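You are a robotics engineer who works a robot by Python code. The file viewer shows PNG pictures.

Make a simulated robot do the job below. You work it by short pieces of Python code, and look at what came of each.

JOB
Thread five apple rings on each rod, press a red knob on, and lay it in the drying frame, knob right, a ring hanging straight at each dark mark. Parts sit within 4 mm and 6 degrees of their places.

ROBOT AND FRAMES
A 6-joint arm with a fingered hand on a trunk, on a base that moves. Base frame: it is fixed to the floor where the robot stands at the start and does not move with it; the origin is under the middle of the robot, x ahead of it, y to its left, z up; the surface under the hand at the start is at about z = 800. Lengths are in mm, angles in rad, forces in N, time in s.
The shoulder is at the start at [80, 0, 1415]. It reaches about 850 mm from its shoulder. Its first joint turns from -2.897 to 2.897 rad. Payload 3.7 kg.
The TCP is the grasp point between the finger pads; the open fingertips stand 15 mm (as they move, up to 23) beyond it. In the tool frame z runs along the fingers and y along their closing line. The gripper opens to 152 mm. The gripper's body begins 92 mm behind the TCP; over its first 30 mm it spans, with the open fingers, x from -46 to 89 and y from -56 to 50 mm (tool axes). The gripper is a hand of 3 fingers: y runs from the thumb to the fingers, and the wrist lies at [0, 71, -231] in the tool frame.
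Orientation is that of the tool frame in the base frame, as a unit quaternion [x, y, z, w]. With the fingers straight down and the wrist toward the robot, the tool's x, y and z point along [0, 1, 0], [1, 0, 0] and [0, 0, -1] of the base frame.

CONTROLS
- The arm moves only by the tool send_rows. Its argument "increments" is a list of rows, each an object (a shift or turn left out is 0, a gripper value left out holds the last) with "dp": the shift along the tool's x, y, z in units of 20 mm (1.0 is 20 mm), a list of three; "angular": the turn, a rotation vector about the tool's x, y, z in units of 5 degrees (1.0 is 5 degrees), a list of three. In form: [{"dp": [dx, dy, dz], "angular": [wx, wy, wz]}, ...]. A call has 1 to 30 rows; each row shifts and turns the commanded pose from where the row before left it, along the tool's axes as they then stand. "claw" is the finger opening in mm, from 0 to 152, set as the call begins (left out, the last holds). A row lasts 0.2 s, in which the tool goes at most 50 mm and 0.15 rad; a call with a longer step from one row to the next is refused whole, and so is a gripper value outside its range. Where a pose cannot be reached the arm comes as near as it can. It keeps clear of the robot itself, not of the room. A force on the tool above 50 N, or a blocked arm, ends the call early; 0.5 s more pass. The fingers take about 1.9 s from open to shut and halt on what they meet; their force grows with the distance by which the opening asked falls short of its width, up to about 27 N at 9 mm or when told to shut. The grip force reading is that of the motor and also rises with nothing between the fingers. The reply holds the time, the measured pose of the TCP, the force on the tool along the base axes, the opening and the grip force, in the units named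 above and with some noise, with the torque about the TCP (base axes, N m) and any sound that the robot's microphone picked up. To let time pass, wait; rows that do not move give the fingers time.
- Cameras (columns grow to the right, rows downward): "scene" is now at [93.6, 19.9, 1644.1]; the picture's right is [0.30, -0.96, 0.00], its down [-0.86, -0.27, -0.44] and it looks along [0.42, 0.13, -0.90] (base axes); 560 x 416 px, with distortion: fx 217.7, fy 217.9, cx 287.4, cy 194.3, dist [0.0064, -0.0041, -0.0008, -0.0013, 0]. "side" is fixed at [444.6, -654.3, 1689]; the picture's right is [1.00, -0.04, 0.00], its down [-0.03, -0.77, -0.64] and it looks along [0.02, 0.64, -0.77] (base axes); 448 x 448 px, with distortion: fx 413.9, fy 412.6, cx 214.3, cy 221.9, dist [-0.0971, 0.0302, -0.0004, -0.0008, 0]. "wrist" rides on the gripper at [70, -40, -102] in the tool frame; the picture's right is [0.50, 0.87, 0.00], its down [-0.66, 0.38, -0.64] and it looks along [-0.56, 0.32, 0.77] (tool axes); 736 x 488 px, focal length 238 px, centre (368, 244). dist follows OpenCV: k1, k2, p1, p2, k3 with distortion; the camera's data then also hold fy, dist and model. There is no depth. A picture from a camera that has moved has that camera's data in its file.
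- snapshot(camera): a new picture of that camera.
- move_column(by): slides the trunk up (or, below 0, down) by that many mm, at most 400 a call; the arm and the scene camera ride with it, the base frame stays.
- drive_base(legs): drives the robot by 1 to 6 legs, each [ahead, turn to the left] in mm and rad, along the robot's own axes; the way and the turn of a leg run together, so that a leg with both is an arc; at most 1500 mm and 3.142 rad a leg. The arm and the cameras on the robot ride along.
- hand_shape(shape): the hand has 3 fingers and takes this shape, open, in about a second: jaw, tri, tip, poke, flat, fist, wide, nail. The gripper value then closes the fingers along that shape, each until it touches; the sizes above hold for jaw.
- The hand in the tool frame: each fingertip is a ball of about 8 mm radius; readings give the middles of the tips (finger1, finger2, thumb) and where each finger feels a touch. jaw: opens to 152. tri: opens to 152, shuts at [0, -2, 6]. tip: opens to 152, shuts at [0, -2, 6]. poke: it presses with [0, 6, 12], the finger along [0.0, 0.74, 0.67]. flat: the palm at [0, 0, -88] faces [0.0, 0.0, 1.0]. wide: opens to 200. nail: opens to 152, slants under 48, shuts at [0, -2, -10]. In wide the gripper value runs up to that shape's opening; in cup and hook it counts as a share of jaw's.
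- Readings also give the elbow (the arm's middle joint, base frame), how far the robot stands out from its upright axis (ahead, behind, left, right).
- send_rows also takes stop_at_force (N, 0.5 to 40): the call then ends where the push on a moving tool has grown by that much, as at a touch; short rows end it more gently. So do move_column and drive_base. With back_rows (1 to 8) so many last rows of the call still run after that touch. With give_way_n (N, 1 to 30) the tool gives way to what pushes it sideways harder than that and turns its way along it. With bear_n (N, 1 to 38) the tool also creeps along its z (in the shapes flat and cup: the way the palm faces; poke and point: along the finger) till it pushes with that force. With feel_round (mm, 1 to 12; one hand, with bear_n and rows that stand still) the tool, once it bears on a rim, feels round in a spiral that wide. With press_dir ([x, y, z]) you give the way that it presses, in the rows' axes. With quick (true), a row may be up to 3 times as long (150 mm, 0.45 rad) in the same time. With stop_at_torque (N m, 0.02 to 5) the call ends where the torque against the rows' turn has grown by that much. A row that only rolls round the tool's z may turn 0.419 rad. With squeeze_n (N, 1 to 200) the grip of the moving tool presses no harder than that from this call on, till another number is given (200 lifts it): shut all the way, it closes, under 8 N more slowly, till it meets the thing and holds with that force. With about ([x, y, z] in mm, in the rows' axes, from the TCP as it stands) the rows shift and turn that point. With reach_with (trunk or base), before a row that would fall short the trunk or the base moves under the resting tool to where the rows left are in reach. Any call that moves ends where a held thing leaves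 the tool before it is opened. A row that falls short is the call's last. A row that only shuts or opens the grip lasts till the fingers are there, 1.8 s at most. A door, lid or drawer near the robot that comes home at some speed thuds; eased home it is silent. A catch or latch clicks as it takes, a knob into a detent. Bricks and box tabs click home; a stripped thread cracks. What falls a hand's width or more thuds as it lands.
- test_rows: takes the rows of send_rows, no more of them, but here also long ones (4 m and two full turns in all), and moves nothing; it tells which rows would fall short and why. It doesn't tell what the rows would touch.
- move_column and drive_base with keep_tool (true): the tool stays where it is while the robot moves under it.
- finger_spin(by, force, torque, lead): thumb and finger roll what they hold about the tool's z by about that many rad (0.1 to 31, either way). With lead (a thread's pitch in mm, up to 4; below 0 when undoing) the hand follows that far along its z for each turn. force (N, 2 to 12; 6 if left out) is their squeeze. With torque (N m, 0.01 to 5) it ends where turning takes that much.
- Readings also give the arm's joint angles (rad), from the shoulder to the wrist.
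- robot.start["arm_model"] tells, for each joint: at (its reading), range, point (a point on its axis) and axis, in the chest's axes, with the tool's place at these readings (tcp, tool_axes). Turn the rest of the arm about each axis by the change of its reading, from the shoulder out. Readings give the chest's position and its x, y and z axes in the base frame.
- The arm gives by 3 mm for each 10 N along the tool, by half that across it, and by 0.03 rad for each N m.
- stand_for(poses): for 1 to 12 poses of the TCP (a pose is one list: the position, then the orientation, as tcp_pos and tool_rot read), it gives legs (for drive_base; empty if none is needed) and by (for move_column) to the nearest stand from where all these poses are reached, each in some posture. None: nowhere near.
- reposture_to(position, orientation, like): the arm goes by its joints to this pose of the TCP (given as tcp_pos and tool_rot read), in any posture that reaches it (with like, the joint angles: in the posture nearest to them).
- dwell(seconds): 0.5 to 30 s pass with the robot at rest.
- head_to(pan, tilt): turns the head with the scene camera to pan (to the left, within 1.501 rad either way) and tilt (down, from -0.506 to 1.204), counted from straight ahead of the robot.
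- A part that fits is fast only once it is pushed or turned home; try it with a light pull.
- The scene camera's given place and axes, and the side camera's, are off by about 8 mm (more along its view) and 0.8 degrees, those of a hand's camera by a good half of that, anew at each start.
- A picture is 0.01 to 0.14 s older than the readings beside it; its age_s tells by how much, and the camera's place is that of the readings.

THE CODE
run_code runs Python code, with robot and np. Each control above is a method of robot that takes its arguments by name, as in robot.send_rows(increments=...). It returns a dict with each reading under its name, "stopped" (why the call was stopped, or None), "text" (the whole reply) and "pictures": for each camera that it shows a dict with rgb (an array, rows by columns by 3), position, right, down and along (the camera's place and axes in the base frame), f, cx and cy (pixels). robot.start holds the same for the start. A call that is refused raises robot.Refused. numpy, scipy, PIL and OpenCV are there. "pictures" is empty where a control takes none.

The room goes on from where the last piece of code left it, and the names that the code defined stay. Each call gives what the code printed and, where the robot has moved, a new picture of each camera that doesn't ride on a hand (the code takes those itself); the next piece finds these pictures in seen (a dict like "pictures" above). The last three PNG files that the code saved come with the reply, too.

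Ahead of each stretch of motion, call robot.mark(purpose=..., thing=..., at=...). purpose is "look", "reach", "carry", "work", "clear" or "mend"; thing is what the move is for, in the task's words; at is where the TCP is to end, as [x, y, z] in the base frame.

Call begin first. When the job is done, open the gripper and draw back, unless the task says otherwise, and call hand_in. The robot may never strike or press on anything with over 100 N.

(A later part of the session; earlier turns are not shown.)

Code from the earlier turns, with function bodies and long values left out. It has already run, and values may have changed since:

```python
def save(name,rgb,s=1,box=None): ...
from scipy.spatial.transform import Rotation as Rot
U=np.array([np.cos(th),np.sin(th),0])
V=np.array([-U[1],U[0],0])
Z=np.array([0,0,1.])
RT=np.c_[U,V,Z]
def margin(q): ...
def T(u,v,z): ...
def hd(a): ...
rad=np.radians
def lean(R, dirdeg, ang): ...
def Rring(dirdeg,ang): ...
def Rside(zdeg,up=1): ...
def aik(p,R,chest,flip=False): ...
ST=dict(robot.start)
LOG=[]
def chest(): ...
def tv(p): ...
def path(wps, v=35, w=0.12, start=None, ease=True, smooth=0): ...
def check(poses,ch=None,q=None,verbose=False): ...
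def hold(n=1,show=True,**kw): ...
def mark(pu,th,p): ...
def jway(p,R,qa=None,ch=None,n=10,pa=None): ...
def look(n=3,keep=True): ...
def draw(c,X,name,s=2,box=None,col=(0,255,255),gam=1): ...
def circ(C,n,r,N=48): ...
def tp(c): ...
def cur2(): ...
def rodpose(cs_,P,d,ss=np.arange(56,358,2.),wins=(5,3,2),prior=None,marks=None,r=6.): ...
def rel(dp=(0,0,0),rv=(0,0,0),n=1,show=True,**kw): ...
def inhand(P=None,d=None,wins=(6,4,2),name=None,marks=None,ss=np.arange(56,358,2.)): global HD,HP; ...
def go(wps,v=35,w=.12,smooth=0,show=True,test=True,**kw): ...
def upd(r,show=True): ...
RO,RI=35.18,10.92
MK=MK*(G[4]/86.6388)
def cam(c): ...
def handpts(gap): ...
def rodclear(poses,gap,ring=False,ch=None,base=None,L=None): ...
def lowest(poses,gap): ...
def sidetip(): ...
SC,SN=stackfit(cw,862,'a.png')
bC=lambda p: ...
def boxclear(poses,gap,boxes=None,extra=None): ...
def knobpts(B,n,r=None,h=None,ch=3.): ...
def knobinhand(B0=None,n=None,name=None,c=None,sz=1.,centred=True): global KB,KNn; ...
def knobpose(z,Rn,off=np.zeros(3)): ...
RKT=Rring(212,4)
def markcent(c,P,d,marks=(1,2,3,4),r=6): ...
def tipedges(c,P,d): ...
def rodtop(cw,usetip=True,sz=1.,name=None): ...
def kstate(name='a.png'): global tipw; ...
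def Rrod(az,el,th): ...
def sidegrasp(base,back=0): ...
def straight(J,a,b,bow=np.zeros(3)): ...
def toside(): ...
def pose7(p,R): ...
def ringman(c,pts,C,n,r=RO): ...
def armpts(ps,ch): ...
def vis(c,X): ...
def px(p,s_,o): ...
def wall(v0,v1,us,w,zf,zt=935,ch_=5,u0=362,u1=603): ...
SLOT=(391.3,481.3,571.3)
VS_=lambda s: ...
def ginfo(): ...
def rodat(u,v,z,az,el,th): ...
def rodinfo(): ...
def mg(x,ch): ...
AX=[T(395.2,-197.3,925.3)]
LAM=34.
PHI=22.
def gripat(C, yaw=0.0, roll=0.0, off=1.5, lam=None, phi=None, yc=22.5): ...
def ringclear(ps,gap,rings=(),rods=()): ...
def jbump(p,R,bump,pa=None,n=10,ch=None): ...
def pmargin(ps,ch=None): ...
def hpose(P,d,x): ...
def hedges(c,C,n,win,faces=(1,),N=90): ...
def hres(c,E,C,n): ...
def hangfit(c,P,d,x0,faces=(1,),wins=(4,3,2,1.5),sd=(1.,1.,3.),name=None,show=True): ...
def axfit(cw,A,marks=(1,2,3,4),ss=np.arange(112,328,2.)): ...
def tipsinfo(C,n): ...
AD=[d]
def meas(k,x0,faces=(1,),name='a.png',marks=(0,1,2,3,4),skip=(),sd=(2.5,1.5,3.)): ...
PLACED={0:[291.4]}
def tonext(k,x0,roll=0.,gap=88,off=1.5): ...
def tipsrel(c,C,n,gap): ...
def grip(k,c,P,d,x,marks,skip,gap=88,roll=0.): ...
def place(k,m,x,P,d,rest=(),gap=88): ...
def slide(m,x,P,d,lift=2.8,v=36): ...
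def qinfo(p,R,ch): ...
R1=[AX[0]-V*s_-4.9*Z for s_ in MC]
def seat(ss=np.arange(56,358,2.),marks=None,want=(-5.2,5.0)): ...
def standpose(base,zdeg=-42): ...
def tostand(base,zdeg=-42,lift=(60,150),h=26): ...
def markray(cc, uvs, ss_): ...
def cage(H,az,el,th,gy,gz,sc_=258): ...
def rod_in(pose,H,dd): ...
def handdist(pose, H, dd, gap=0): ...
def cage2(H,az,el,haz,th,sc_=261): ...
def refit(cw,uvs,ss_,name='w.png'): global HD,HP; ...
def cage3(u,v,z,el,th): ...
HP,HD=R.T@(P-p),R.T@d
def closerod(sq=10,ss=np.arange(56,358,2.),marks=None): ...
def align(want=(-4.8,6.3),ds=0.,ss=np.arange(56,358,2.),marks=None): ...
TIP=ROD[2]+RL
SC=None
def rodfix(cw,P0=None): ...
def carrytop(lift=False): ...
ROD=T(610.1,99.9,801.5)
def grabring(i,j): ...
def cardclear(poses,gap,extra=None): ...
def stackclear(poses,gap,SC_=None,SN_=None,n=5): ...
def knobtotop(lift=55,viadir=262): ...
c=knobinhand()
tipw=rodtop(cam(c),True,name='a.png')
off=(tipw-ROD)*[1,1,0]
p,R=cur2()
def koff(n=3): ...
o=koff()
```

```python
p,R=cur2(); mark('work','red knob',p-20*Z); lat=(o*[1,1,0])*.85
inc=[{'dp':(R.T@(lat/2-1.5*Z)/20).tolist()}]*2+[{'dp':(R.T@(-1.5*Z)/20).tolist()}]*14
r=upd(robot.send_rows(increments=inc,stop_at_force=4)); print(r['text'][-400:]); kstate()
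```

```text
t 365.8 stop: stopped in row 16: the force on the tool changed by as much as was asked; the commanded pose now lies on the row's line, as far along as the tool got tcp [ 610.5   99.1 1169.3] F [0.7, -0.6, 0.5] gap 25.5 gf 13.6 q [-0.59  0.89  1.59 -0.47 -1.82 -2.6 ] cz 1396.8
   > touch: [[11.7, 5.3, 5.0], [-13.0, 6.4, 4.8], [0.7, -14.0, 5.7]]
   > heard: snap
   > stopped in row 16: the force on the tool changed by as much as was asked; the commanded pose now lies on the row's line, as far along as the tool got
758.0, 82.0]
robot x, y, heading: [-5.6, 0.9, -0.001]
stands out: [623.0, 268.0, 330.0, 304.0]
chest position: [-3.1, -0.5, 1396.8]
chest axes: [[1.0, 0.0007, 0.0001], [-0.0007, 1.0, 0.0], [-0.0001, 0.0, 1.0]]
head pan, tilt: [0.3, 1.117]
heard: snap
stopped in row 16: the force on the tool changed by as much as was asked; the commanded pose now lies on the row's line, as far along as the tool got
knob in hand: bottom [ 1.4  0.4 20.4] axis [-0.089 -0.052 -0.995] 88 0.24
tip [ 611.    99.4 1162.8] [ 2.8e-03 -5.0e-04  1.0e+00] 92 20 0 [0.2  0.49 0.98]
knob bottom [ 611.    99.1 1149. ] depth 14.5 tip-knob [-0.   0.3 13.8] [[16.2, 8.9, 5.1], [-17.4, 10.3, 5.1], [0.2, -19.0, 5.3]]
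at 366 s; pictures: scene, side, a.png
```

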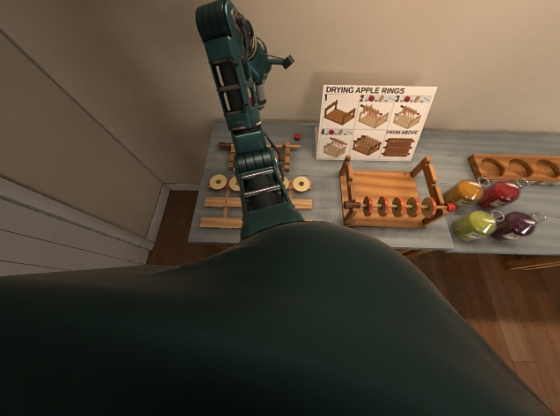

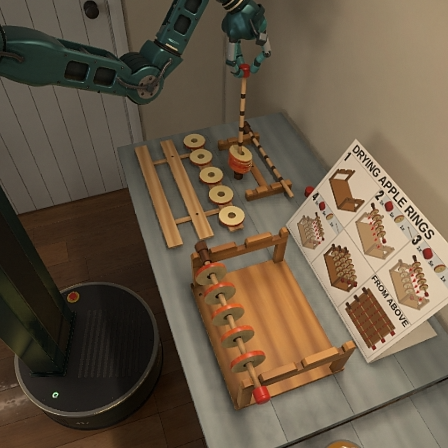

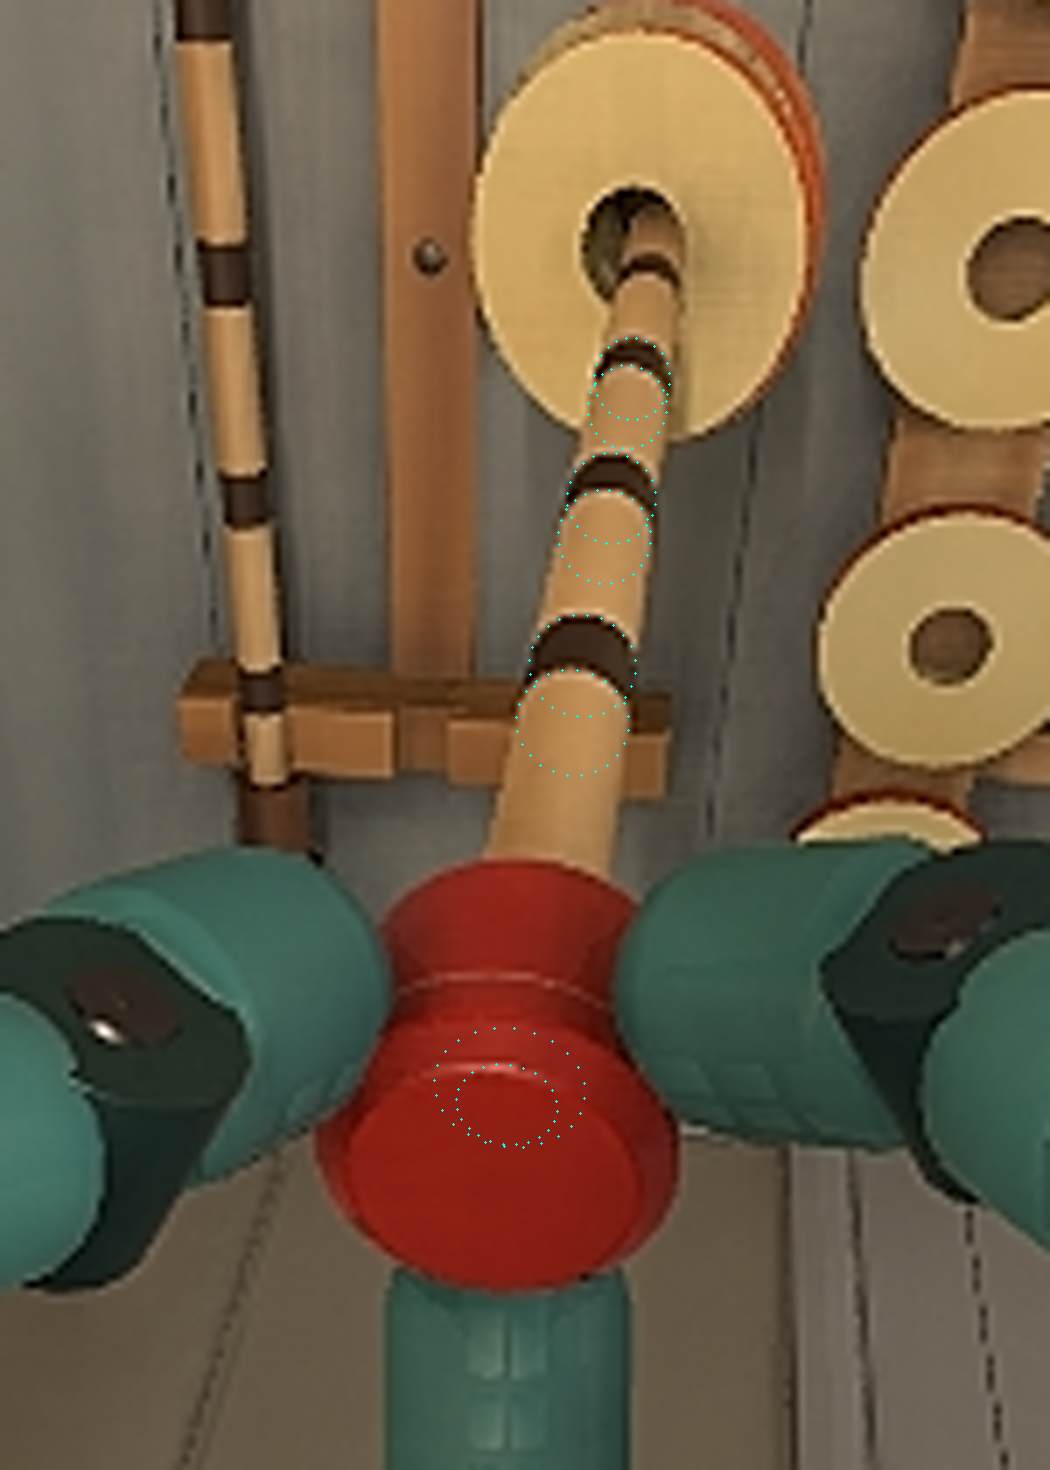

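```python
print(AX,AD,PLACED,tv(np.array(R1)),SLOT,LAM,PHI)
```

```text
[array([434.51244678, -77.03726715, 925.00076211])] [array([ 2.86501515e-01, -9.58079484e-01,  7.63922486e-04])] {0: [291.4, np.float64(237.4), np.float64(185.3), np.float64(132.9), np.float64(79.8)]} [[ 394.7 -277.8  920.1]
 [ 394.7 -330.2  920.1]
 [ 394.7 -382.6  920.1]
 [ 394.7 -435.   920.1]
 [ 394.7 -487.4  920.1]] (391.3, 481.3, 571.3) 34.0 22.0
at 366 s; pictures: none, as the robot has not moved
```

```python
def gpose(g,R): return g-R@np.array([0,-4.8,6.3]),R
def rp(u,v,z,az,el,th): return gpose(T(u,v,z),Rrod(az,el,th))
def mg(P,ch):
    q=aik(*P,ch); return -9 if q is None else round(float(margin(q)),2)
SGR=159.
for bx in (0,50,100,130):
  for cz in (1350,1397,1435,1470):
    ch=np.array([bx-3.,0,cz])
    sg=[mg(gpose(ROD+SGR*Z,Rside(zd,-1)),ch) for zd in (-10,0,10,20,30,40,50,60)]
    lay=[mg(rp(485,-356,925+dz,90,el,th),ch) for dz,el,th in((80,0,-70),(55,0,-62),(22,-8,-48),(0,0,-38))]
    sp=[mg(gripat(T(485,VS_(s_),920),0,8),ch) for s_ in (80,133,185,238,290)]
    print(bx,cz,'grasp',sg,'lay',lay,'spread',sp)
```

```text
0 1350 grasp [0.49, 0.72, 0.99, 1.1, 1.07, 0.73, 0.19, 0.07] lay [0.19, 0.13, 0.09, -0.02] spread [0.5, 0.61, 0.72, 0.84, 0.78]
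0 1397 grasp [0.49, 0.71, 0.97, 1.01, 0.77, 0.07, 0.39, 0.48] lay [0.34, 0.28, 0.25, 0.14] spread [0.55, 0.66, 0.78, 0.81, 0.42]
0 1435 grasp [-9, 0.61, 0.83, 0.84, 0.52, -0.07, 0.16, 0.5] lay [0.46, 0.41, 0.38, 0.28] spread [0.59, 0.71, 0.8, 0.51, -9]
0 1470 grasp [-9, -9, 0.29, 0.59, 0.34, -0.13, 0.01, -9] lay [0.58, 0.53, 0.51, 0.42] spread [0.63, 0.72, 0.48, -9, -9]
50 1350 grasp [0.38, 0.61, 0.87, 0.97, 0.93, 0.94, 0.14, -0.01] lay [0.11, 0.05, 0.02, -0.11] spread [0.46, 0.58, 0.69, 0.8, 0.89]
50 1397 grasp [0.38, 0.6, 0.86, 1.09, 0.9, 0.34, 0.33, 0.39] lay [0.26, 0.2, 0.18, 0.05] spread [0.51, 0.63, 0.75, 0.87, 0.98]
50 1435 grasp [0.39, 0.59, 0.83, 0.95, 0.68, 0.12, 0.11, 0.58] lay [0.38, 0.33, 0.32, 0.18] spread [0.55, 0.68, 0.8, 0.92, 0.77]
50 1470 grasp [-9, 0.29, 0.69, 0.82, 0.51, 0.01, 0.0, 0.39] lay [0.5, 0.45, 0.45, 0.31] spread [0.59, 0.72, 0.84, 0.79, 0.41]
100 1350 grasp [0.26, 0.47, 0.73, 0.88, 0.83, 0.82, 0.32, -0.03] lay [0.03, -0.02, -0.04, -0.18] spread [0.42, 0.55, 0.67, 0.75, 0.75]
100 1397 grasp [0.26, 0.47, 0.72, 1.01, 0.97, 0.58, 0.13, 0.39] lay [0.18, 0.14, 0.13, -0.02] spread [0.47, 0.61, 0.74, 0.86, 0.93]
100 1435 grasp [0.28, 0.47, 0.7, 0.98, 0.81, 0.33, -0.02, 0.58] lay [0.31, 0.27, 0.27, 0.12] spread [0.52, 0.66, 0.79, 0.91, 1.03]
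100 1470 grasp [-9, 0.46, 0.68, 0.93, 0.67, 0.19, -0.09, 0.4] lay [0.42, 0.39, 0.4, 0.24] spread [0.55, 0.7, 0.83, 0.96, 0.94]
130 1350 grasp [0.17, 0.38, 0.62, 0.83, 0.78, 0.77, 0.36, -0.01] lay [-0.02, -0.07, -0.07, -0.22] spread [0.41, 0.54, 0.67, 0.7, 0.69]
130 1397 grasp [0.18, 0.38, 0.62, 0.9, 0.91, 0.69, -0.09, 0.42] lay [0.14, 0.1, 0.11, -0.05] spread [0.46, 0.6, 0.74, 0.86, 0.86]
130 1435 grasp [0.2, 0.38, 0.61, 0.88, 0.89, 0.47, -0.16, 0.54] lay [0.26, 0.23, 0.25, 0.09] spread [0.5, 0.65, 0.79, 0.92, 1.01]
130 1470 grasp [-9, 0.39, 0.59, 0.84, 0.77, 0.32, -0.19, 0.38] lay [0.38, 0.35, 0.39, 0.22] spread [0.54, 0.69, 0.83, 0.97, 1.08]
at 366 s; pictures: none, as the robot has not moved
```

```python
chF=np.array([97.,0,1470])
for az,el,th,u,v,z in [(110,-90,-90,610,99,1010),(105,-55,-88,590,40,1070),(95,-10,-85,560,-80,1110),(85,48,-85,515,-200,1150),(75,48,-85,525,-210,1150),(66,48,-85,535,-215,1150),(85,48,-75,515,-200,1150),(88,15,-76,490,-310,1060),(90,0,-66,485,-356,1000),(90,-4,-58,485,-356,970),(90,-8,-48,485,-356,945),(90,0,-38,485,-356,925)]:
    P_=rp(u,v,z,az,el,th); x=P_[1][:,0]; g=T(u,v,z)
    print((az,el,th),qinfo(*P_,chF),'head',tv(g+159*x).round(),'knob',tv(g-213*x).round(),'box',boxclear([P_],12),'card',cardclear([P_],12),'ring',ringclear([P_],12,R1,[AX[0]]))
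```

```text
(110, -90, -90) (0.99, [-0.92, -0.1, 1.35, -1.78, -1.01, 0.39]) head [610.  99. 851.] knob [ 610.   99. 1223.] box [229] card [223] ring [230]
(105, -55, -88) (0.63, [-0.79, -0.29, 1.93, -1.03, -0.97, 0.09]) head [566. 128. 940.] knob [ 622.  -78. 1244.] box [231] card [230] ring [219]
(95, -10, -85) (0.24, [-0.09, -0.37, 2.33, 0.09, -1.16, -0.36]) head [ 546.   76. 1082.] knob [ 578. -289. 1147.] box [177] card [225] ring [180]
(85, 48, -85) (0.18, [0.78, -0.16, 2.2, 1.14, -1.82, -0.17]) head [ 524.  -94. 1268.] knob [ 503. -342.  992.] box [178] card [280] ring [171]
(75, 48, -85) (0.3, [0.68, -0.24, 2.26, 1.04, -1.61, -0.06]) head [ 552. -107. 1268.] knob [ 488. -348.  992.] box [179] card [270] ring [175]
(66, 48, -85) (0.26, [0.53, -0.29, 2.31, 0.89, -1.37, 0.08]) head [ 578. -118. 1268.] knob [ 477. -345.  992.] box [181] card [261] ring [181]
(85, 48, -75) (-0.03, [0.78, -0.03, 2.17, 1.15, -2.04, -0.07]) head [ 524.  -94. 1268.] knob [ 503. -342.  992.] box [187] card [281] ring [179]
(88, 15, -76) (0.2, [0.92, 0.04, 1.88, 0.7, -1.81, -0.88]) head [ 495. -156. 1101.] knob [ 483. -516. 1005.] box [100] card [262] ring [73]
(90, 0, -66) (0.38, [0.88, 0.1, 1.72, 0.42, -1.63, -1.1]) head [ 485. -197. 1000.] knob [ 485. -569. 1000.] box [66] card [241] ring [26]
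(90, -4, -58) (0.42, [0.8, 0.1, 1.7, 0.24, -1.59, -1.06]) head [ 485. -197.  959.] knob [ 485. -568.  985.] box [50] card [226] ring [12]
(90, -8, -48) (0.41, [0.68, 0.11, 1.68, 0.04, -1.6, -0.97]) head [ 485. -198.  923.] knob [ 485. -567.  975.] box [39] card [213] ring [4]
(90, 0, -38) (0.24, [0.64, 0.25, 1.49, -0.03, -1.76, -0.93]) head [ 485. -197.  925.] knob [ 485. -569.  925.] box [48] card [202] ring [8]
at 366 s; pictures: none, as the robot has not moved
```

```python
print(len(LOG),LOG[0].keys())
for i,l in enumerate(LOG):
    if 150<l['clock']<200 :
        R_=Rot.from_quat(l['tool_rot']).as_matrix()
        print(i,l['clock'],tv(np.array(l['tcp_pos'])).round(),'gap',l['finger_gap'],'gf',l['grasp_force'],'F',l['ft_force'],'Ttool',(R_.T@np.array(l['wrist_torque'])).round(3),'x',(R_[:,0]@RT).round(2),'z',(R_[:,2]@RT).round(2))
```

```text
195 dict_keys(['stopped', 'text', 'clock', 'tcp_pos', 'tool_rot', 'ft_force', 'wrist_torque', 'finger_gap', 'grasp_force', 'shape', 'fingertips', 'joint angles', 'elbow', 'trunk travel left (down, up)', 'robot x, y, heading', 'stands out', 'chest position', 'chest axes', 'head pan, tilt', 'pictures', 'arm_model', "joints allow a turn about the tool's z of"])
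80 152.9 [ 567.  271. 1064.] gap 30.6 gf 0.1 F [0.0, 0.1, -0.7] Ttool [-0.003  0.014 -0.01 ] x [-0.76 -0.65  0.01] z [-0. -0. -1.]
81 154.7 [ 660.  246. 1063.] gap 30.6 gf 0.0 F [0.4, -0.6, -0.7] Ttool [ 0.044 -0.005  0.   ] x [-0.76 -0.65  0.  ] z [-0. -0. -1.]
82 157.1 [659. 246. 908.] gap 30.6 gf 0.0 F [-0.3, 0.3, -0.4] Ttool [ 0.006 -0.028  0.02 ] x [-0.76 -0.65  0.  ] z [-0. -0. -1.]
83 158.3 [650. 234. 861.] gap 32.0 gf 0.1 F [0.5, -0.3, 0.0] Ttool [ 0.025  0.02  -0.002] x [-0.76 -0.65 -0.03] z [ 0.07 -0.03 -1.  ]
84 159.7 [650. 233. 848.] gap 31.0 gf 0.0 F [-1.4, 0.6, 1.8] Ttool [ 0.08  -0.005 -0.012] x [-0.76 -0.65 -0.04] z [ 0.07 -0.03 -1.  ]
85 160.3 [647. 231. 846.] gap 26.8 gf 16.5 F [0.1, -0.8, -0.3] Ttool [ 0.011 -0.021 -0.019] x [-0.76 -0.65 -0.03] z [ 0.07 -0.03 -1.  ]
86 161.7 [648. 231. 847.] gap 22.8 gf 2.4 F [-0.1, -0.4, 1.9] Ttool [0.006 0.01  0.029] x [-0.76 -0.65 -0.04] z [ 0.07 -0.03 -1.  ]
87 162.4 [648. 230. 845.] gap 22.7 gf 2.2 F [-0.3, -0.5, 5.8] Ttool [ 0.077 -0.01   0.038] x [-0.76 -0.65 -0.04] z [ 0.07 -0.03 -1.  ]
88 163.5 [642. 227. 846.] gap 27.1 gf 0.1 F [0.0, 0.3, 1.3] Ttool [ 0.017 -0.011  0.001] x [-0.76 -0.65 -0.04] z [ 0.11 -0.07 -0.99]
89 164.2 [643. 228. 847.] gap 28.4 gf 0.1 F [-1.3, 0.3, 1.2] Ttool [-0.025  0.016 -0.002] x [-0.76 -0.65 -0.03] z [ 0.14 -0.11 -0.98]
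90 165.5 [643. 228. 846.] gap 12.7 gf 9.1 F [-0.6, -0.2, 0.0] Ttool [-0.01  -0.015  0.013] x [-0.76 -0.65 -0.04] z [ 0.14 -0.11 -0.98]
91 166.4 [641. 227. 846.] gap 13.2 gf 14.2 F [0.9, 0.4, 1.0] Ttool [-0.018 -0.043  0.029] x [-0.76 -0.65 -0.04] z [ 0.14 -0.11 -0.98]
92 167.9 [644. 227. 858.] gap 13.2 gf 14.0 F [-1.1, 0.8, -3.0] Ttool [-0.005 -0.047 -0.012] x [-0.76 -0.65 -0.04] z [ 0.14 -0.11 -0.98]
93 168.4 [644. 227. 858.] gap 13.3 gf 21.5 F [0.2, 0.5, -1.9] Ttool [-0.034 -0.018 -0.016] x [-0.76 -0.65 -0.04] z [ 0.14 -0.11 -0.98]
94 171.2 [580. 170. 961.] gap 13.5 gf 21.2 F [0.2, 0.1, -0.8] Ttool [-0.019 -0.053  0.059] x [-0.41 -0.34 -0.85] z [ 0.74  0.42 -0.52]
95 174.6 [ 580.  171. 1188.] gap 13.5 gf 20.7 F [-0.1, -0.1, -1.9] Ttool [-0.019 -0.031  0.036] x [-0.41 -0.34 -0.85] z [ 0.74  0.42 -0.52]
96 178.0 [ 575.  -88. 1139.] gap 13.6 gf 17.4 F [-0.4, -0.5, -1.7] Ttool [ 0.005 -0.006 -0.095] x [-0.1   0.97 -0.21] z [ 0.98  0.07 -0.17]
97 180.6 [ 528. -222. 1142.] gap 13.3 gf 17.0 F [0.2, 1.0, -2.7] Ttool [-0.014 -0.026 -0.041] x [0.12 0.63 0.77] z [ 0.97 -0.26  0.06]
98 183.3 [ 394. -330.  970.] gap 13.4 gf 12.4 F [0.7, 0.1, -2.2] Ttool [ 0.003  0.013 -0.052] x [-0.17  0.98  0.12] z [ 0.92  0.2  -0.33]
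99 184.7 [ 398. -330.  949.] gap 13.4 gf 12.4 F [0.4, 0.3, -1.5] Ttool [ 0.053 -0.005  0.006] x [-0.16  0.98  0.12] z [ 0.92  0.19 -0.34]
100 186.4 [ 398. -332.  935.] gap 13.4 gf 12.8 F [0.0, 0.8, 0.6] Ttool [-0.013 -0.004 -0.017] x [-0.18  0.98  0.13] z [ 0.92  0.21 -0.33]
101 187.3 [ 396. -341.  931.] gap 24.7 gf 0.0 F [1.4, 1.7, 2.7] Ttool [ 0.021 -0.012  0.004] x [-0.19  0.97  0.13] z [ 0.92  0.22 -0.33]
102 189.2 [ 368. -358.  935.] gap 33.0 gf 0.0 F [0.0, 0.2, 0.5] Ttool [-0.001  0.063 -0.003] x [-0.18  0.98  0.13] z [ 0.92  0.21 -0.33]
103 193.3 [ 396. -323.  996.] gap 83.2 gf 0.0 F [0.0, 0.4, -0.7] Ttool [ 0.011 -0.026  0.03 ] x [-1. -0.  0.] z [-0.   -0.56 -0.83]
104 194.7 [ 391. -316.  952.] gap 86.3 gf 0.0 F [-0.3, 0.9, 0.0] Ttool [-0.019 -0.004  0.015] x [-0.98  0.2  -0.  ] z [-0.11 -0.55 -0.83]
105 199.9 [ 391. -316.  952.] gap 36.9 gf 2.8 F [1.1, 0.2, -0.3] Ttool [-0.01  -0.001  0.   ] x [-0.98  0.2   0.  ] z [-0.11 -0.55 -0.83]
at 366 s; pictures: none, as the robot has not moved
```

```python
def ringclear2(P_,gap,rings):
    hp,hr=handpts(gap); X=P_[0]+hp@P_[1].T; m=np.full(len(X),1e9)
    for C in rings:
        d=X-C; ax=np.abs(d@V); ra=np.hypot(d@U,d[:,2]); m=np.minimum(m,np.hypot(np.clip(ax-4.5,0,None),np.clip(ra-RO,0,None))-hr)
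    return dict(body=int(m[0]),cam=int(m[1]),neck=int(m[2]),wrist=int(m[3]),f1=int(m[4:9].min()),f2=int(m[9:14].min()),thumb=int(m[14:].min()))
for s_,z,el,th in [(159,945,-8,-48),(159,945,-8,-44),(159,925,0,-38),(159,925,0,-34),(159,925,0,-30),(163,925,0,-36),(166,925,0,-36)]:
    P_=rp(485,VS_(s_),z,90,el,th); print(s_,z,el,th,mg(P_,chF),ringclear2(P_,12,R1),ringclear2(P_,30,R1)['thumb'])
# way to the side grasp
RG=Rside(20,-1); SG=159.
def sidegrasp(base,back=0,y=-4.8): return base+SG*Z-RG@np.array([0,y,6.5+back]),RG
p,R=cur2(); ch1=chest()+[0,0,1470-chest()[2]]; pa=(p+(ch1[2]-chest()[2])*Z,R)
pre=sidegrasp(ROD,45); pre0=(pre[0]-[100,0,0],RG); print(qinfo(*pa,ch1),qinfo(*pre0,ch1))
J=jway(*pre0,qa=aik(*pa,ch1),pa=pa,ch=ch1,n=12); pp=path(J,v=45,w=.147,smooth=1,start=pa); print(len(pp),pmargin(pp,ch1),rodclear(pp,40,ch=ch1,L=374),stackclear(pp,40),lowest(pp,40)); print([tv(a).round().astype(int).tolist() for a,_ in pp])
print(stackclear([sidegrasp(ROD,b) for b in(45,30,20,10,0)],40),stackclear([sidegrasp(ROD,b) for b in(45,30,20,10,0)],36),lowest([pre],40))
```

```text
159 945 -8 -48 0.41 {'body': 26, 'cam': 4, 'neck': 84, 'wrist': 150, 'f1': 53, 'f2': 55, 'thumb': 8} 7
159 945 -8 -44 0.35 {'body': 32, 'cam': 11, 'neck': 90, 'wrist': 156, 'f1': 54, 'f2': 57, 'thumb': 8} 8
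159 925 0 -38 0.24 {'body': 25, 'cam': 11, 'neck': 83, 'wrist': 149, 'f1': 50, 'f2': 50, 'thumb': 8} 8
159 925 0 -34 0.19 {'body': 31, 'cam': 17, 'neck': 89, 'wrist': 155, 'f1': 51, 'f2': 51, 'thumb': 8} 8
159 925 0 -30 0.15 {'body': 36, 'cam': 23, 'neck': 95, 'wrist': 161, 'f1': 53, 'f2': 53, 'thumb': 9} 8
163 925 0 -36 0.22 {'body': 27, 'cam': 15, 'neck': 85, 'wrist': 152, 'f1': 51, 'f2': 51, 'thumb': 4} 4
166 925 0 -36 0.23 {'body': 26, 'cam': 16, 'neck': 85, 'wrist': 152, 'f1': 51, 'f2': 51, 'thumb': 1} 1
(0.18, [-0.59, 0.89, 1.59, -0.47, -1.82, -2.6]) (0.88, [-0.98, -0.13, 1.15, -1.86, -1.13, 0.62])
17 (0.2, 0.23) [35, 12, 4, 2, 0, -7, -5, -4, 0, -9, -13, -1, 22, 49, 75, 101, 115] [302, 274, 246, 218, 191, 165, 141, 120, 101, 86, 72, 61, 55, 57, 71, 95, 104] [1210, 1182, 1154, 1126, 1099, 1072, 1048, 1026, 1007, 992, 978, 962, 946, 922, 900, 879, 869]
[[611, 101, 1229], [614, 105, 1203], [616, 107, 1176], [618, 107, 1150], [620, 104, 1124], [620, 100, 1100], [620, 94, 1078], [617, 88, 1058], [613, 82, 1041], [605, 79, 1028], [594, 79, 1016], [580, 82, 1006], [561, 88, 997], [538, 96, 987], [510, 104, 977], [480, 112, 966], [464, 115, 960]]
[24, 18, 13, 10, 6] [25, 20, 14, 12, 7] [869]
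at 366 s; pictures: none, as the robot has not moved
```

```python
p,R=cur2(); mark('clear','red knob',p+73*Z)
hold(1,claw=40,squeeze_n=200); print(ST['fingertips']); 
c=look(); cw=cam(c); t=rodtop(cw,False,sz=.3)
r=upd(robot.move_column(by=1470-chest()[2])); c=look(); cw=cam(c); t=rodtop(cw,False,sz=.3); save('w.png',c['rgb'],3,(250,40,500,320))
p,R=cur2(); SG=160.; pre=sidegrasp(ROD,45); pre0=(pre[0]-[100,0,0],RG)
J=straight(jway(*pre0,n=14),p,pre0[0],35*hd(rad(200))+20*Z); pp=path(J,v=45,w=.147,smooth=1); check(pp); print(pmargin(pp),rodclear(pp,40,L=374),stackclear(pp,40),lowest(pp,40),sep='\n'); print([tv(a).round().astype(int).tolist() for a,_ in pp])
```

```text
t 367.0 stop: None tcp [ 610.7   99.7 1168.9] F [-0.1, 0.5, 0.8] gap 41.0 gf 0.0 q [-0.59  0.89  1.59 -0.47 -1.82 -2.6 ] cz 1396.8
   > mean force: [0.03, -0.14, 0.66]
[[24.5, 14.0, 6.6], [-23.4, 14.0, 5.7], [-0.1, -28.1, 5.8]]
tip [ 609.7   99.  1163.4] [-7.0e-04 -3.2e-03  1.0e+00] 86 20 0 [0.16 0.23 0.32]
t 368.4 stop: None tcp [ 611.   100.6 1241.9] F [0.0, 0.3, 0.3] gap 41.4 gf 0.0 q [-0.59  0.89  1.59 -0.47 -1.82 -2.6 ] cz 1469.9
tip [ 609.8   99.9 1163.5] [-5.0e-04 -2.3e-03  1.0e+00] 77 20 0 [0.21 0.21 0.3 ]
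rows 17 margin 0.09 jump 0.28 end [-0.99 -0.13  1.16 -1.86 -1.13  0.61]
(0.09, 0.28)
[45, 34, 27, 28, 32, 38, 48, 58, 68, 79, 89, 99, 108, 114, 115, 115, 115]
[309, 297, 286, 274, 261, 247, 233, 218, 202, 186, 169, 154, 139, 126, 117, 110, 104]
[1217, 1205, 1192, 1179, 1164, 1148, 1130, 1111, 1091, 1070, 1047, 1019, 990, 953, 919, 886, 870]
[[605, 100, 1237], [592, 99, 1226], [579, 98, 1215], [567, 97, 1203], [554, 96, 1190], [541, 95, 1176], [529, 95, 1160], [517, 95, 1144], [507, 96, 1125], [497, 97, 1106], [489, 99, 1085], [482, 101, 1063], [477, 104, 1041], [472, 107, 1018], [469, 110, 995], [466, 114, 973], [464, 115, 962]]
at 368 s; pictures: scene, side, w.png
```

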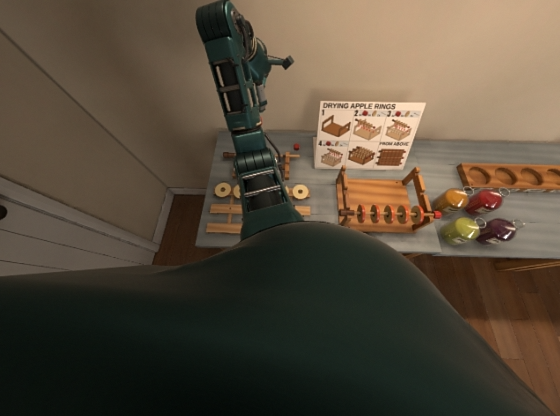

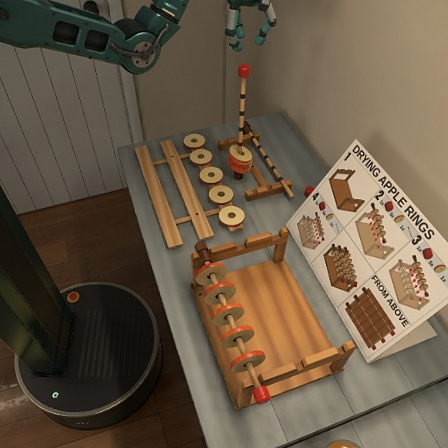

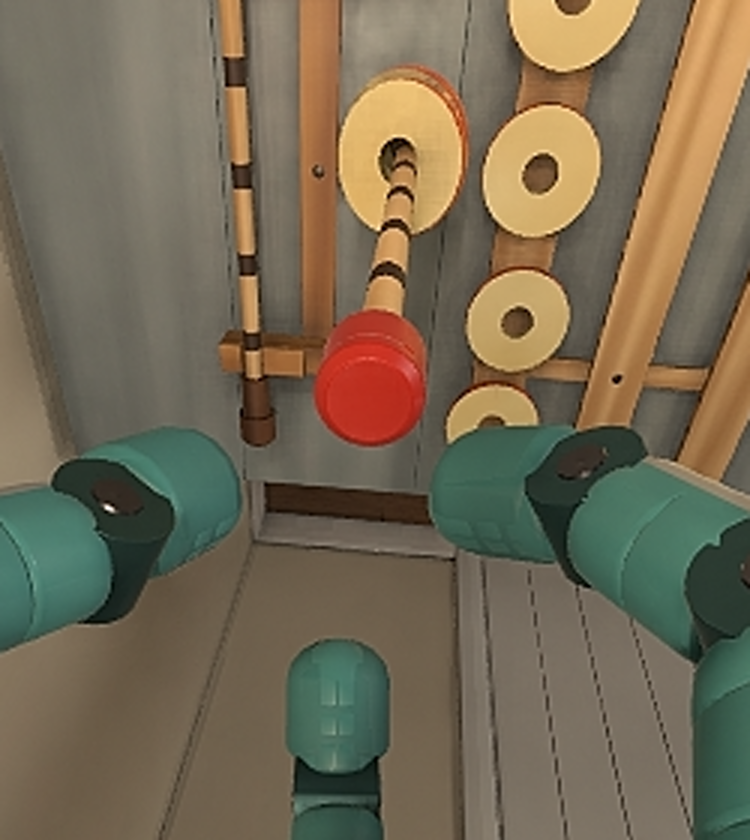

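```python
ROD=T(609.9,99.8,801.5); mark('reach','second rod with rings',sidegrasp(ROD)[0])
r=go(J,v=45,w=.147,smooth=1,claw=36); assert not r['stopped']
p,R=cur2(); c=look(); cw=cam(c); P,d,info=rodpose([cw],ROD,Z,ss=np.arange(110,345,2.),wins=(5,3,2),marks=(1,2,3,4)); print(tv(P),(d@RT).round(4),info,'rod in tool',R.T@(P+160*d-p))
draw(cw,np.concatenate([circ(P+d*s_,d,6,16) for s_ in MK]+[circ(SC,SN,RO,60)]),'w.png',1.5)
```

```text
t 372.3 stop: None tcp [466.3 116.9 961.9] F [-0.2, -0.8, 0.4] gap 36.8 gf 0.1 q [-0.98 -0.13  1.15 -1.86 -1.13  0.61] cz 1469.8
[612.6 102.5 800.7] [-0.003  -0.0092  1.    ] ([111], [30], 0.11) rod in tool [  0.92521824 -64.68048136 131.70520331]
at 372 s; pictures: scene, side, w.png
```

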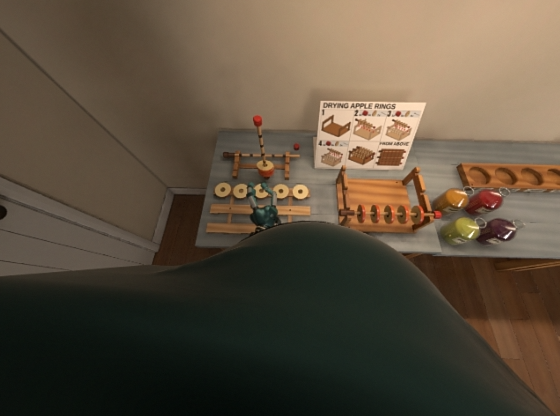

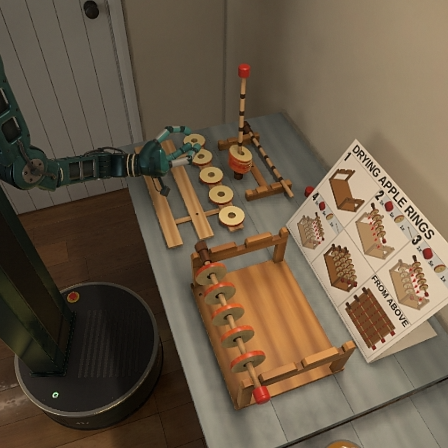

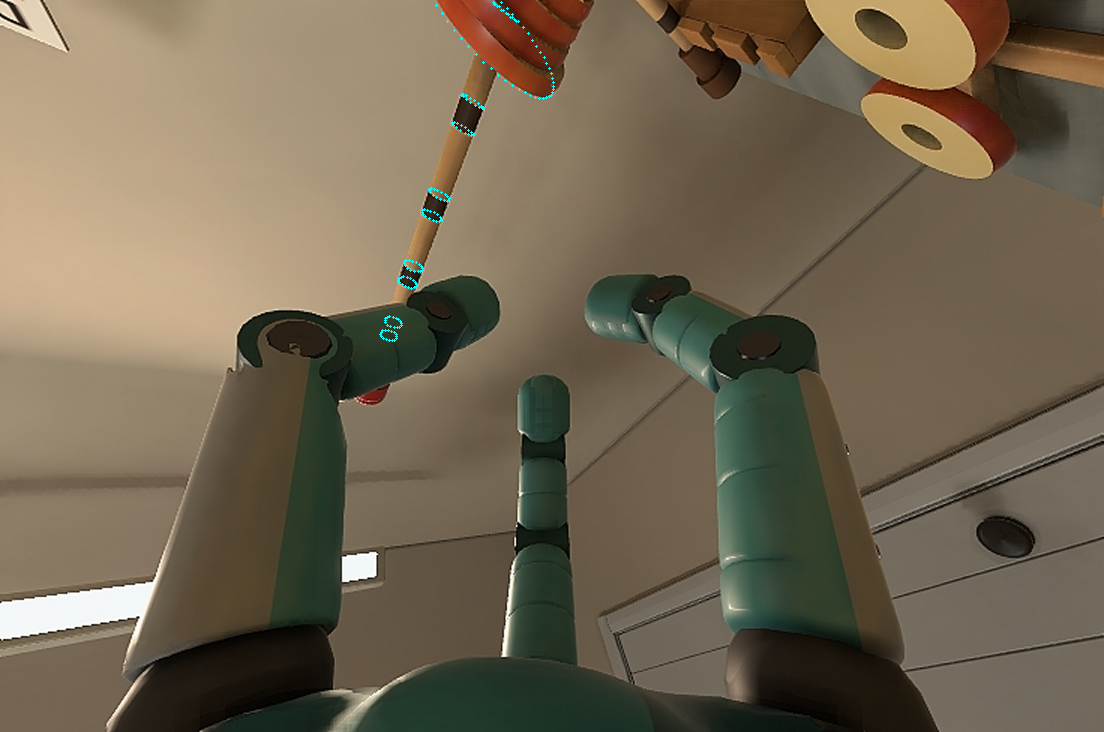

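```python
r=upd(robot.drive_base(legs=[[100,0]])); print(ST['robot x, y, heading'])
p,R=cur2(); c=inhand(R.T@(ROD-p),R.T@Z,name='w.png',marks=(1,2,3,4),ss=np.arange(110,345,2.)); p,R=tp(c); print(tv(p+R@HP),(R@HD)@RT,tv(p+R@(HP+160*HD)))
```

```text
t 374.1 stop: None tcp [560.2  88.4 962.3] F [0.4, 0.2, -0.3] gap 36.8 gf 0.0 q [-0.98 -0.13  1.16 -1.86 -1.13  0.61] cz 1469.9
[93.1, 4.7, 0.003]
rod in hand: s 160.3 [ 0.  -3.5 49.5] [-1.      0.004  -0.0012] ([159], [35], 0.11)
[606.9 103.  801.4] [-0.00169883 -0.00177566  0.99999698] [606.6 102.7 961.4]
at 374 s; pictures: scene, side, w.png
```

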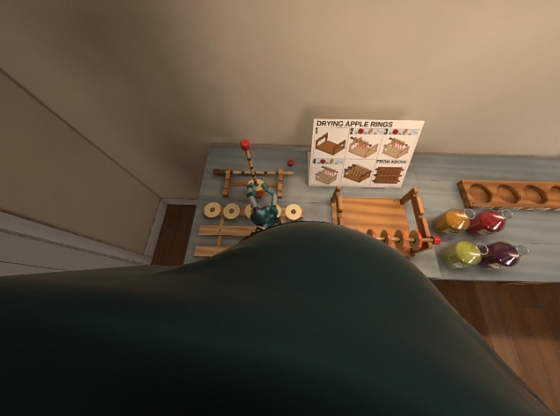

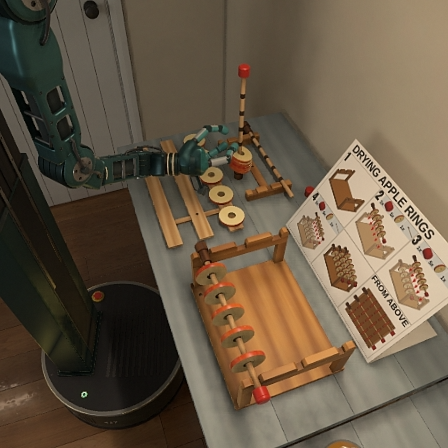

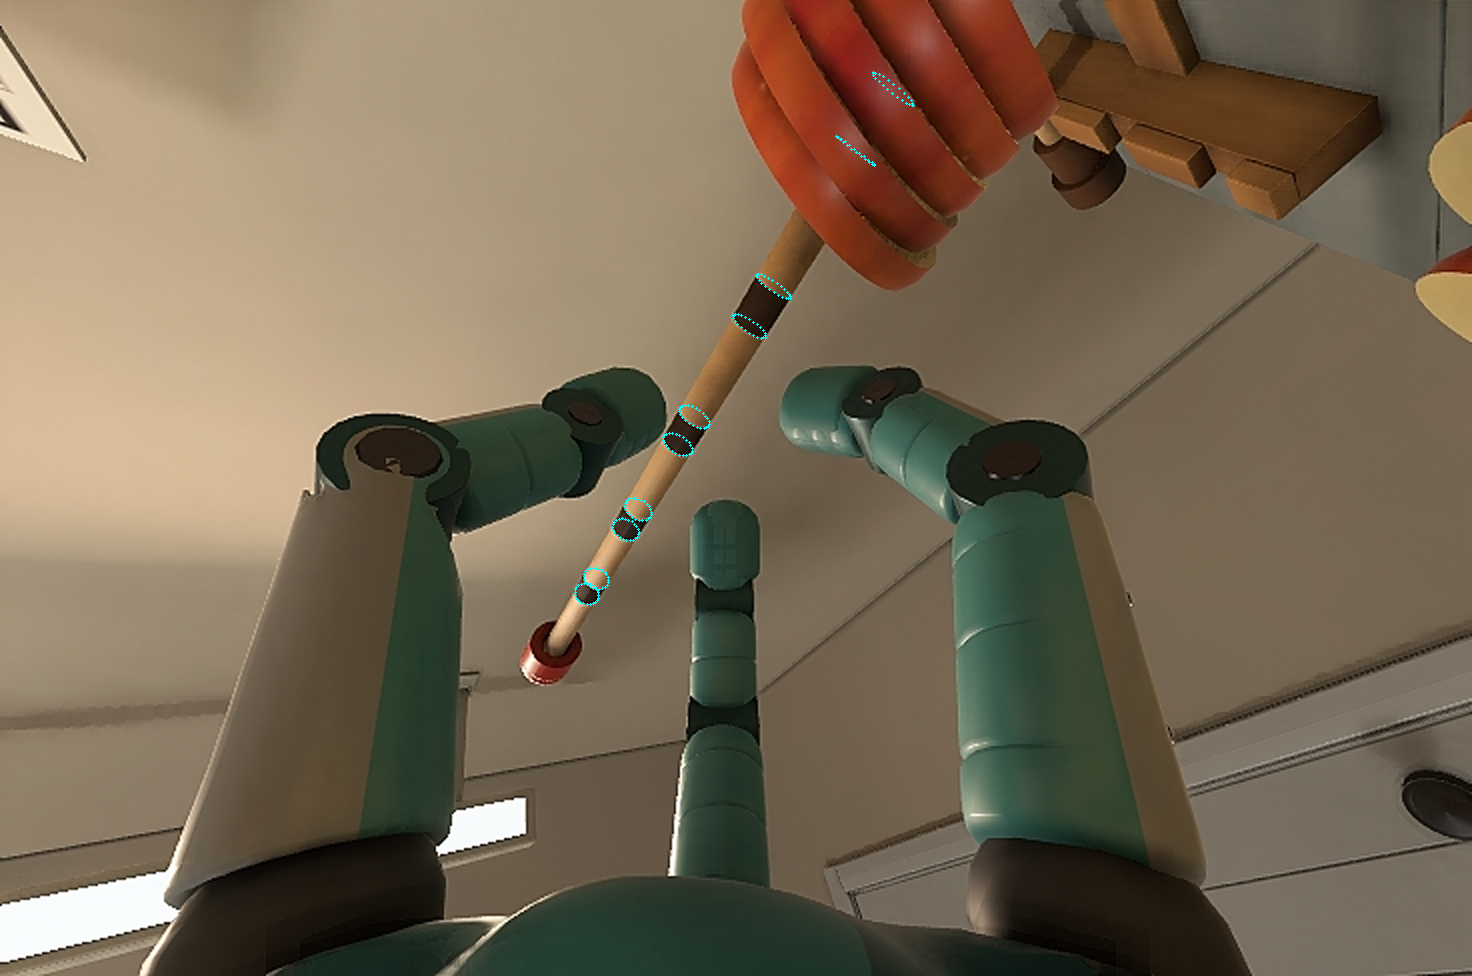

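```python
cw=cam(c); ROD2=p+R@HP; dR=(ROD2-ROD)*[1,1,0]; SC=SC+dR; ROD=ROD+dR
draw(cw,np.r_[circ(SC,SN,RO,120),circ(SC-9*SN,SN,RO,60)],'w.png',4,(330,0,560,200))
p,R=cur2(); s0,g,Q=ginfo(); print(stackclear([(p+R@np.array([0,2.3,z_]),R) for z_ in(20,30,36,40,43,45)],37))
```

```text
[17, 13, 11, 9, 8, 7]
at 374 s; pictures: w.png
```

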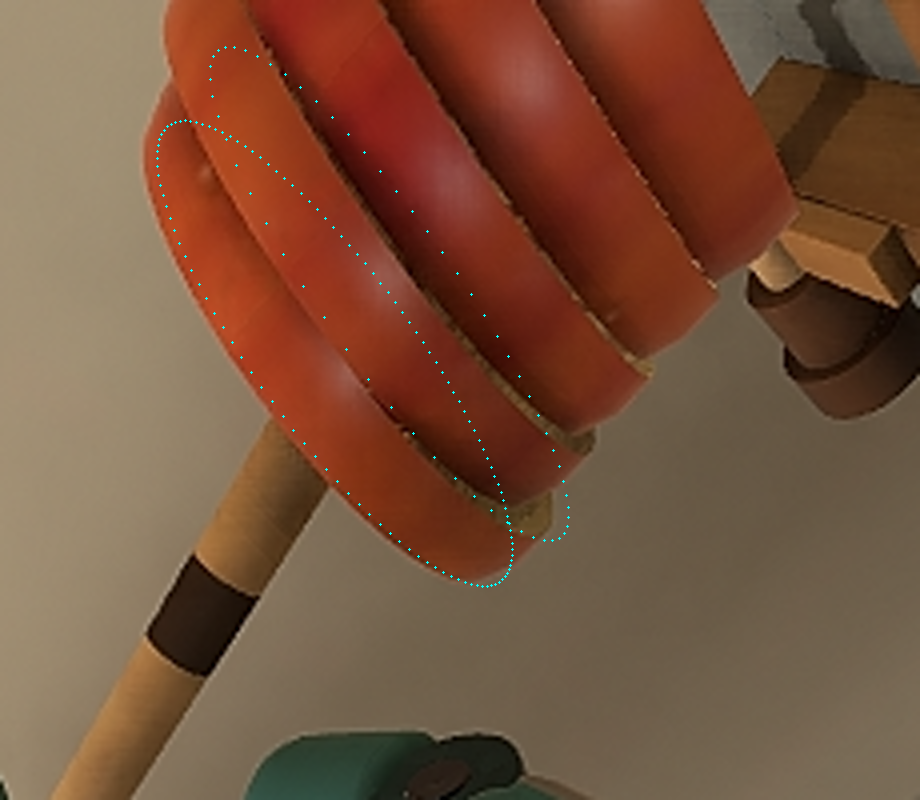

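```python
inc=[{'dp':(np.array(e_)/20).tolist()} for e_ in([0,1.2,8],[0,.8,13],[0,0,11],[0,0,7],[0,0,3.6])]
r=upd(robot.send_rows(increments=inc)); SSR=np.arange(112,345,2.); MKR=(1,2,3,4)
c=inhand(HP-[0,2,42.6],HD,name='w.png',marks=MKR,ss=SSR); print(ST.get('touch'),ST['fingertips'])
```

```text
t 375.4 stop: None tcp [601.  104.1 962.6] F [0.1, -0.2, -0.2] gap 36.8 gf 0.0 q [-0.93 -0.    1.03 -1.89 -1.09  0.63] cz 1471.3
rod in hand: s 161.6 [ 0.  -6.4  7.5] [-1.      0.0039  0.0018] ([112], [28], 0.12)
[[11.7, 5.3, 5.0], [-13.0, 6.4, 4.8], [0.7, -14.0, 5.7]] [[22.5, 12.7, 6.1], [-23.2, 12.5, 6.0], [0.4, -25.8, 5.8]]
at 375 s; pictures: scene, side, w.png
```

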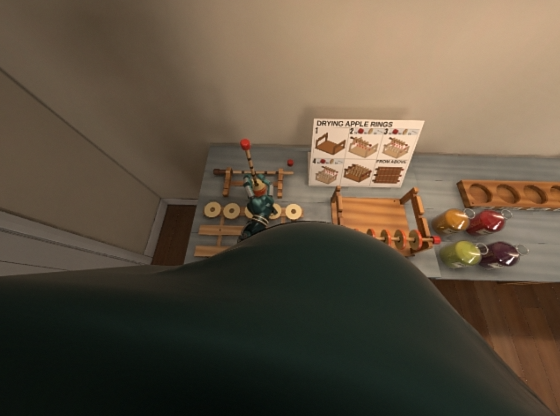

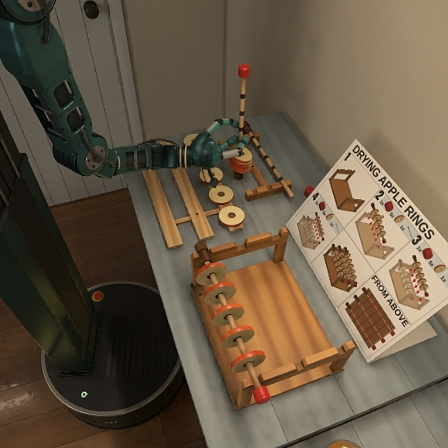

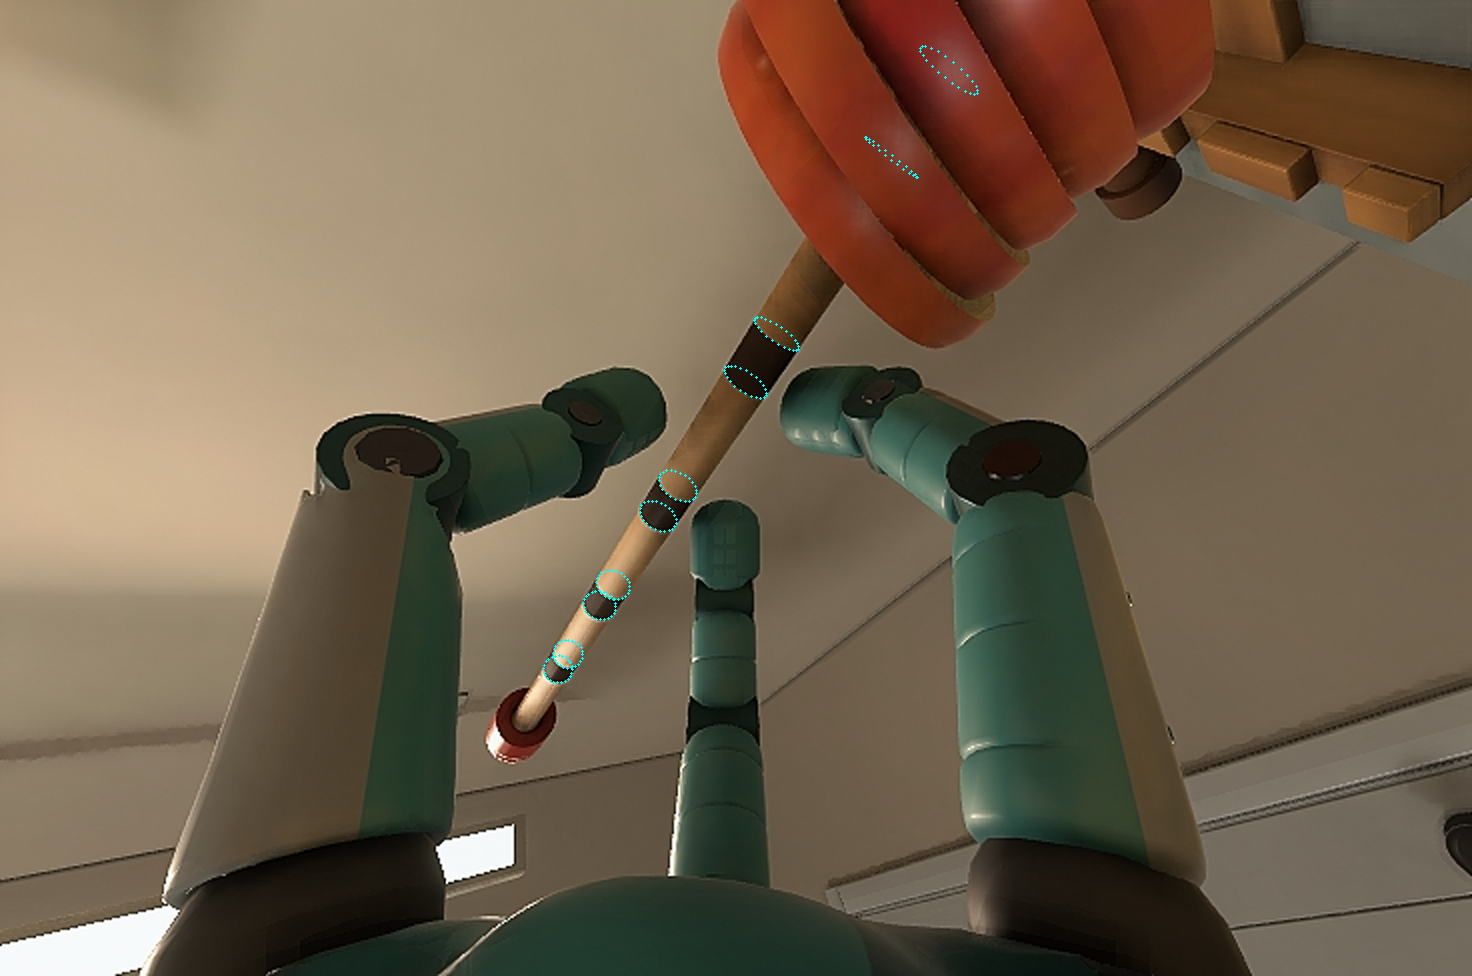

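```python
e=np.array([1.5,-1.6,.9]); rel(e); c=inhand(HP-e,HD,marks=MKR,ss=SSR); s0,g,Q=ginfo()
if 6.15<g[2]<7.15 and abs(g[1]+4.8)<1.3:
    hold(1,claw=0,squeeze_n=2.5); c=inhand(name='w.png',marks=MKR,ss=SSR); print(ST['fingertips'])
```

```text
t 376.0 stop: None tcp [601.2 102.5 961.2] F [0.4, -0.4, 0.9] gap 36.8 gf 0.1 q [-0.92 -0.    1.02 -1.9  -1.08  0.64] cz 1471.3
rod in hand: s 160.1 [ 0.  -4.7  6.5] [-1.e+00  3.e-03 -6.e-04] ([101], [28], 0.1)
t 377.3 stop: None tcp [601.2 102.5 961.2] F [-0.6, 1.2, 0.0] gap 12.6 gf 0.1 q [-0.92 -0.    1.02 -1.9  -1.08  0.64] cz 1471.3
   > mean force: [0.15, 0.08, 0.35]
   > touch: [[9.3, -0.7, 6.8], [-10.6, -1.5, 5.9], [-0.6, -12.9, 7.0]]
rod in hand: s 159.6 [ 0.  -6.6  7.3] [-1.     -0.0091  0.0028] ([77], [26], 0.13)
[[10.4, 6.0, 6.7], [-11.2, 5.5, 7.2], [-0.5, -19.6, 7.0]]
at 377 s; pictures: scene, side, w.png
```

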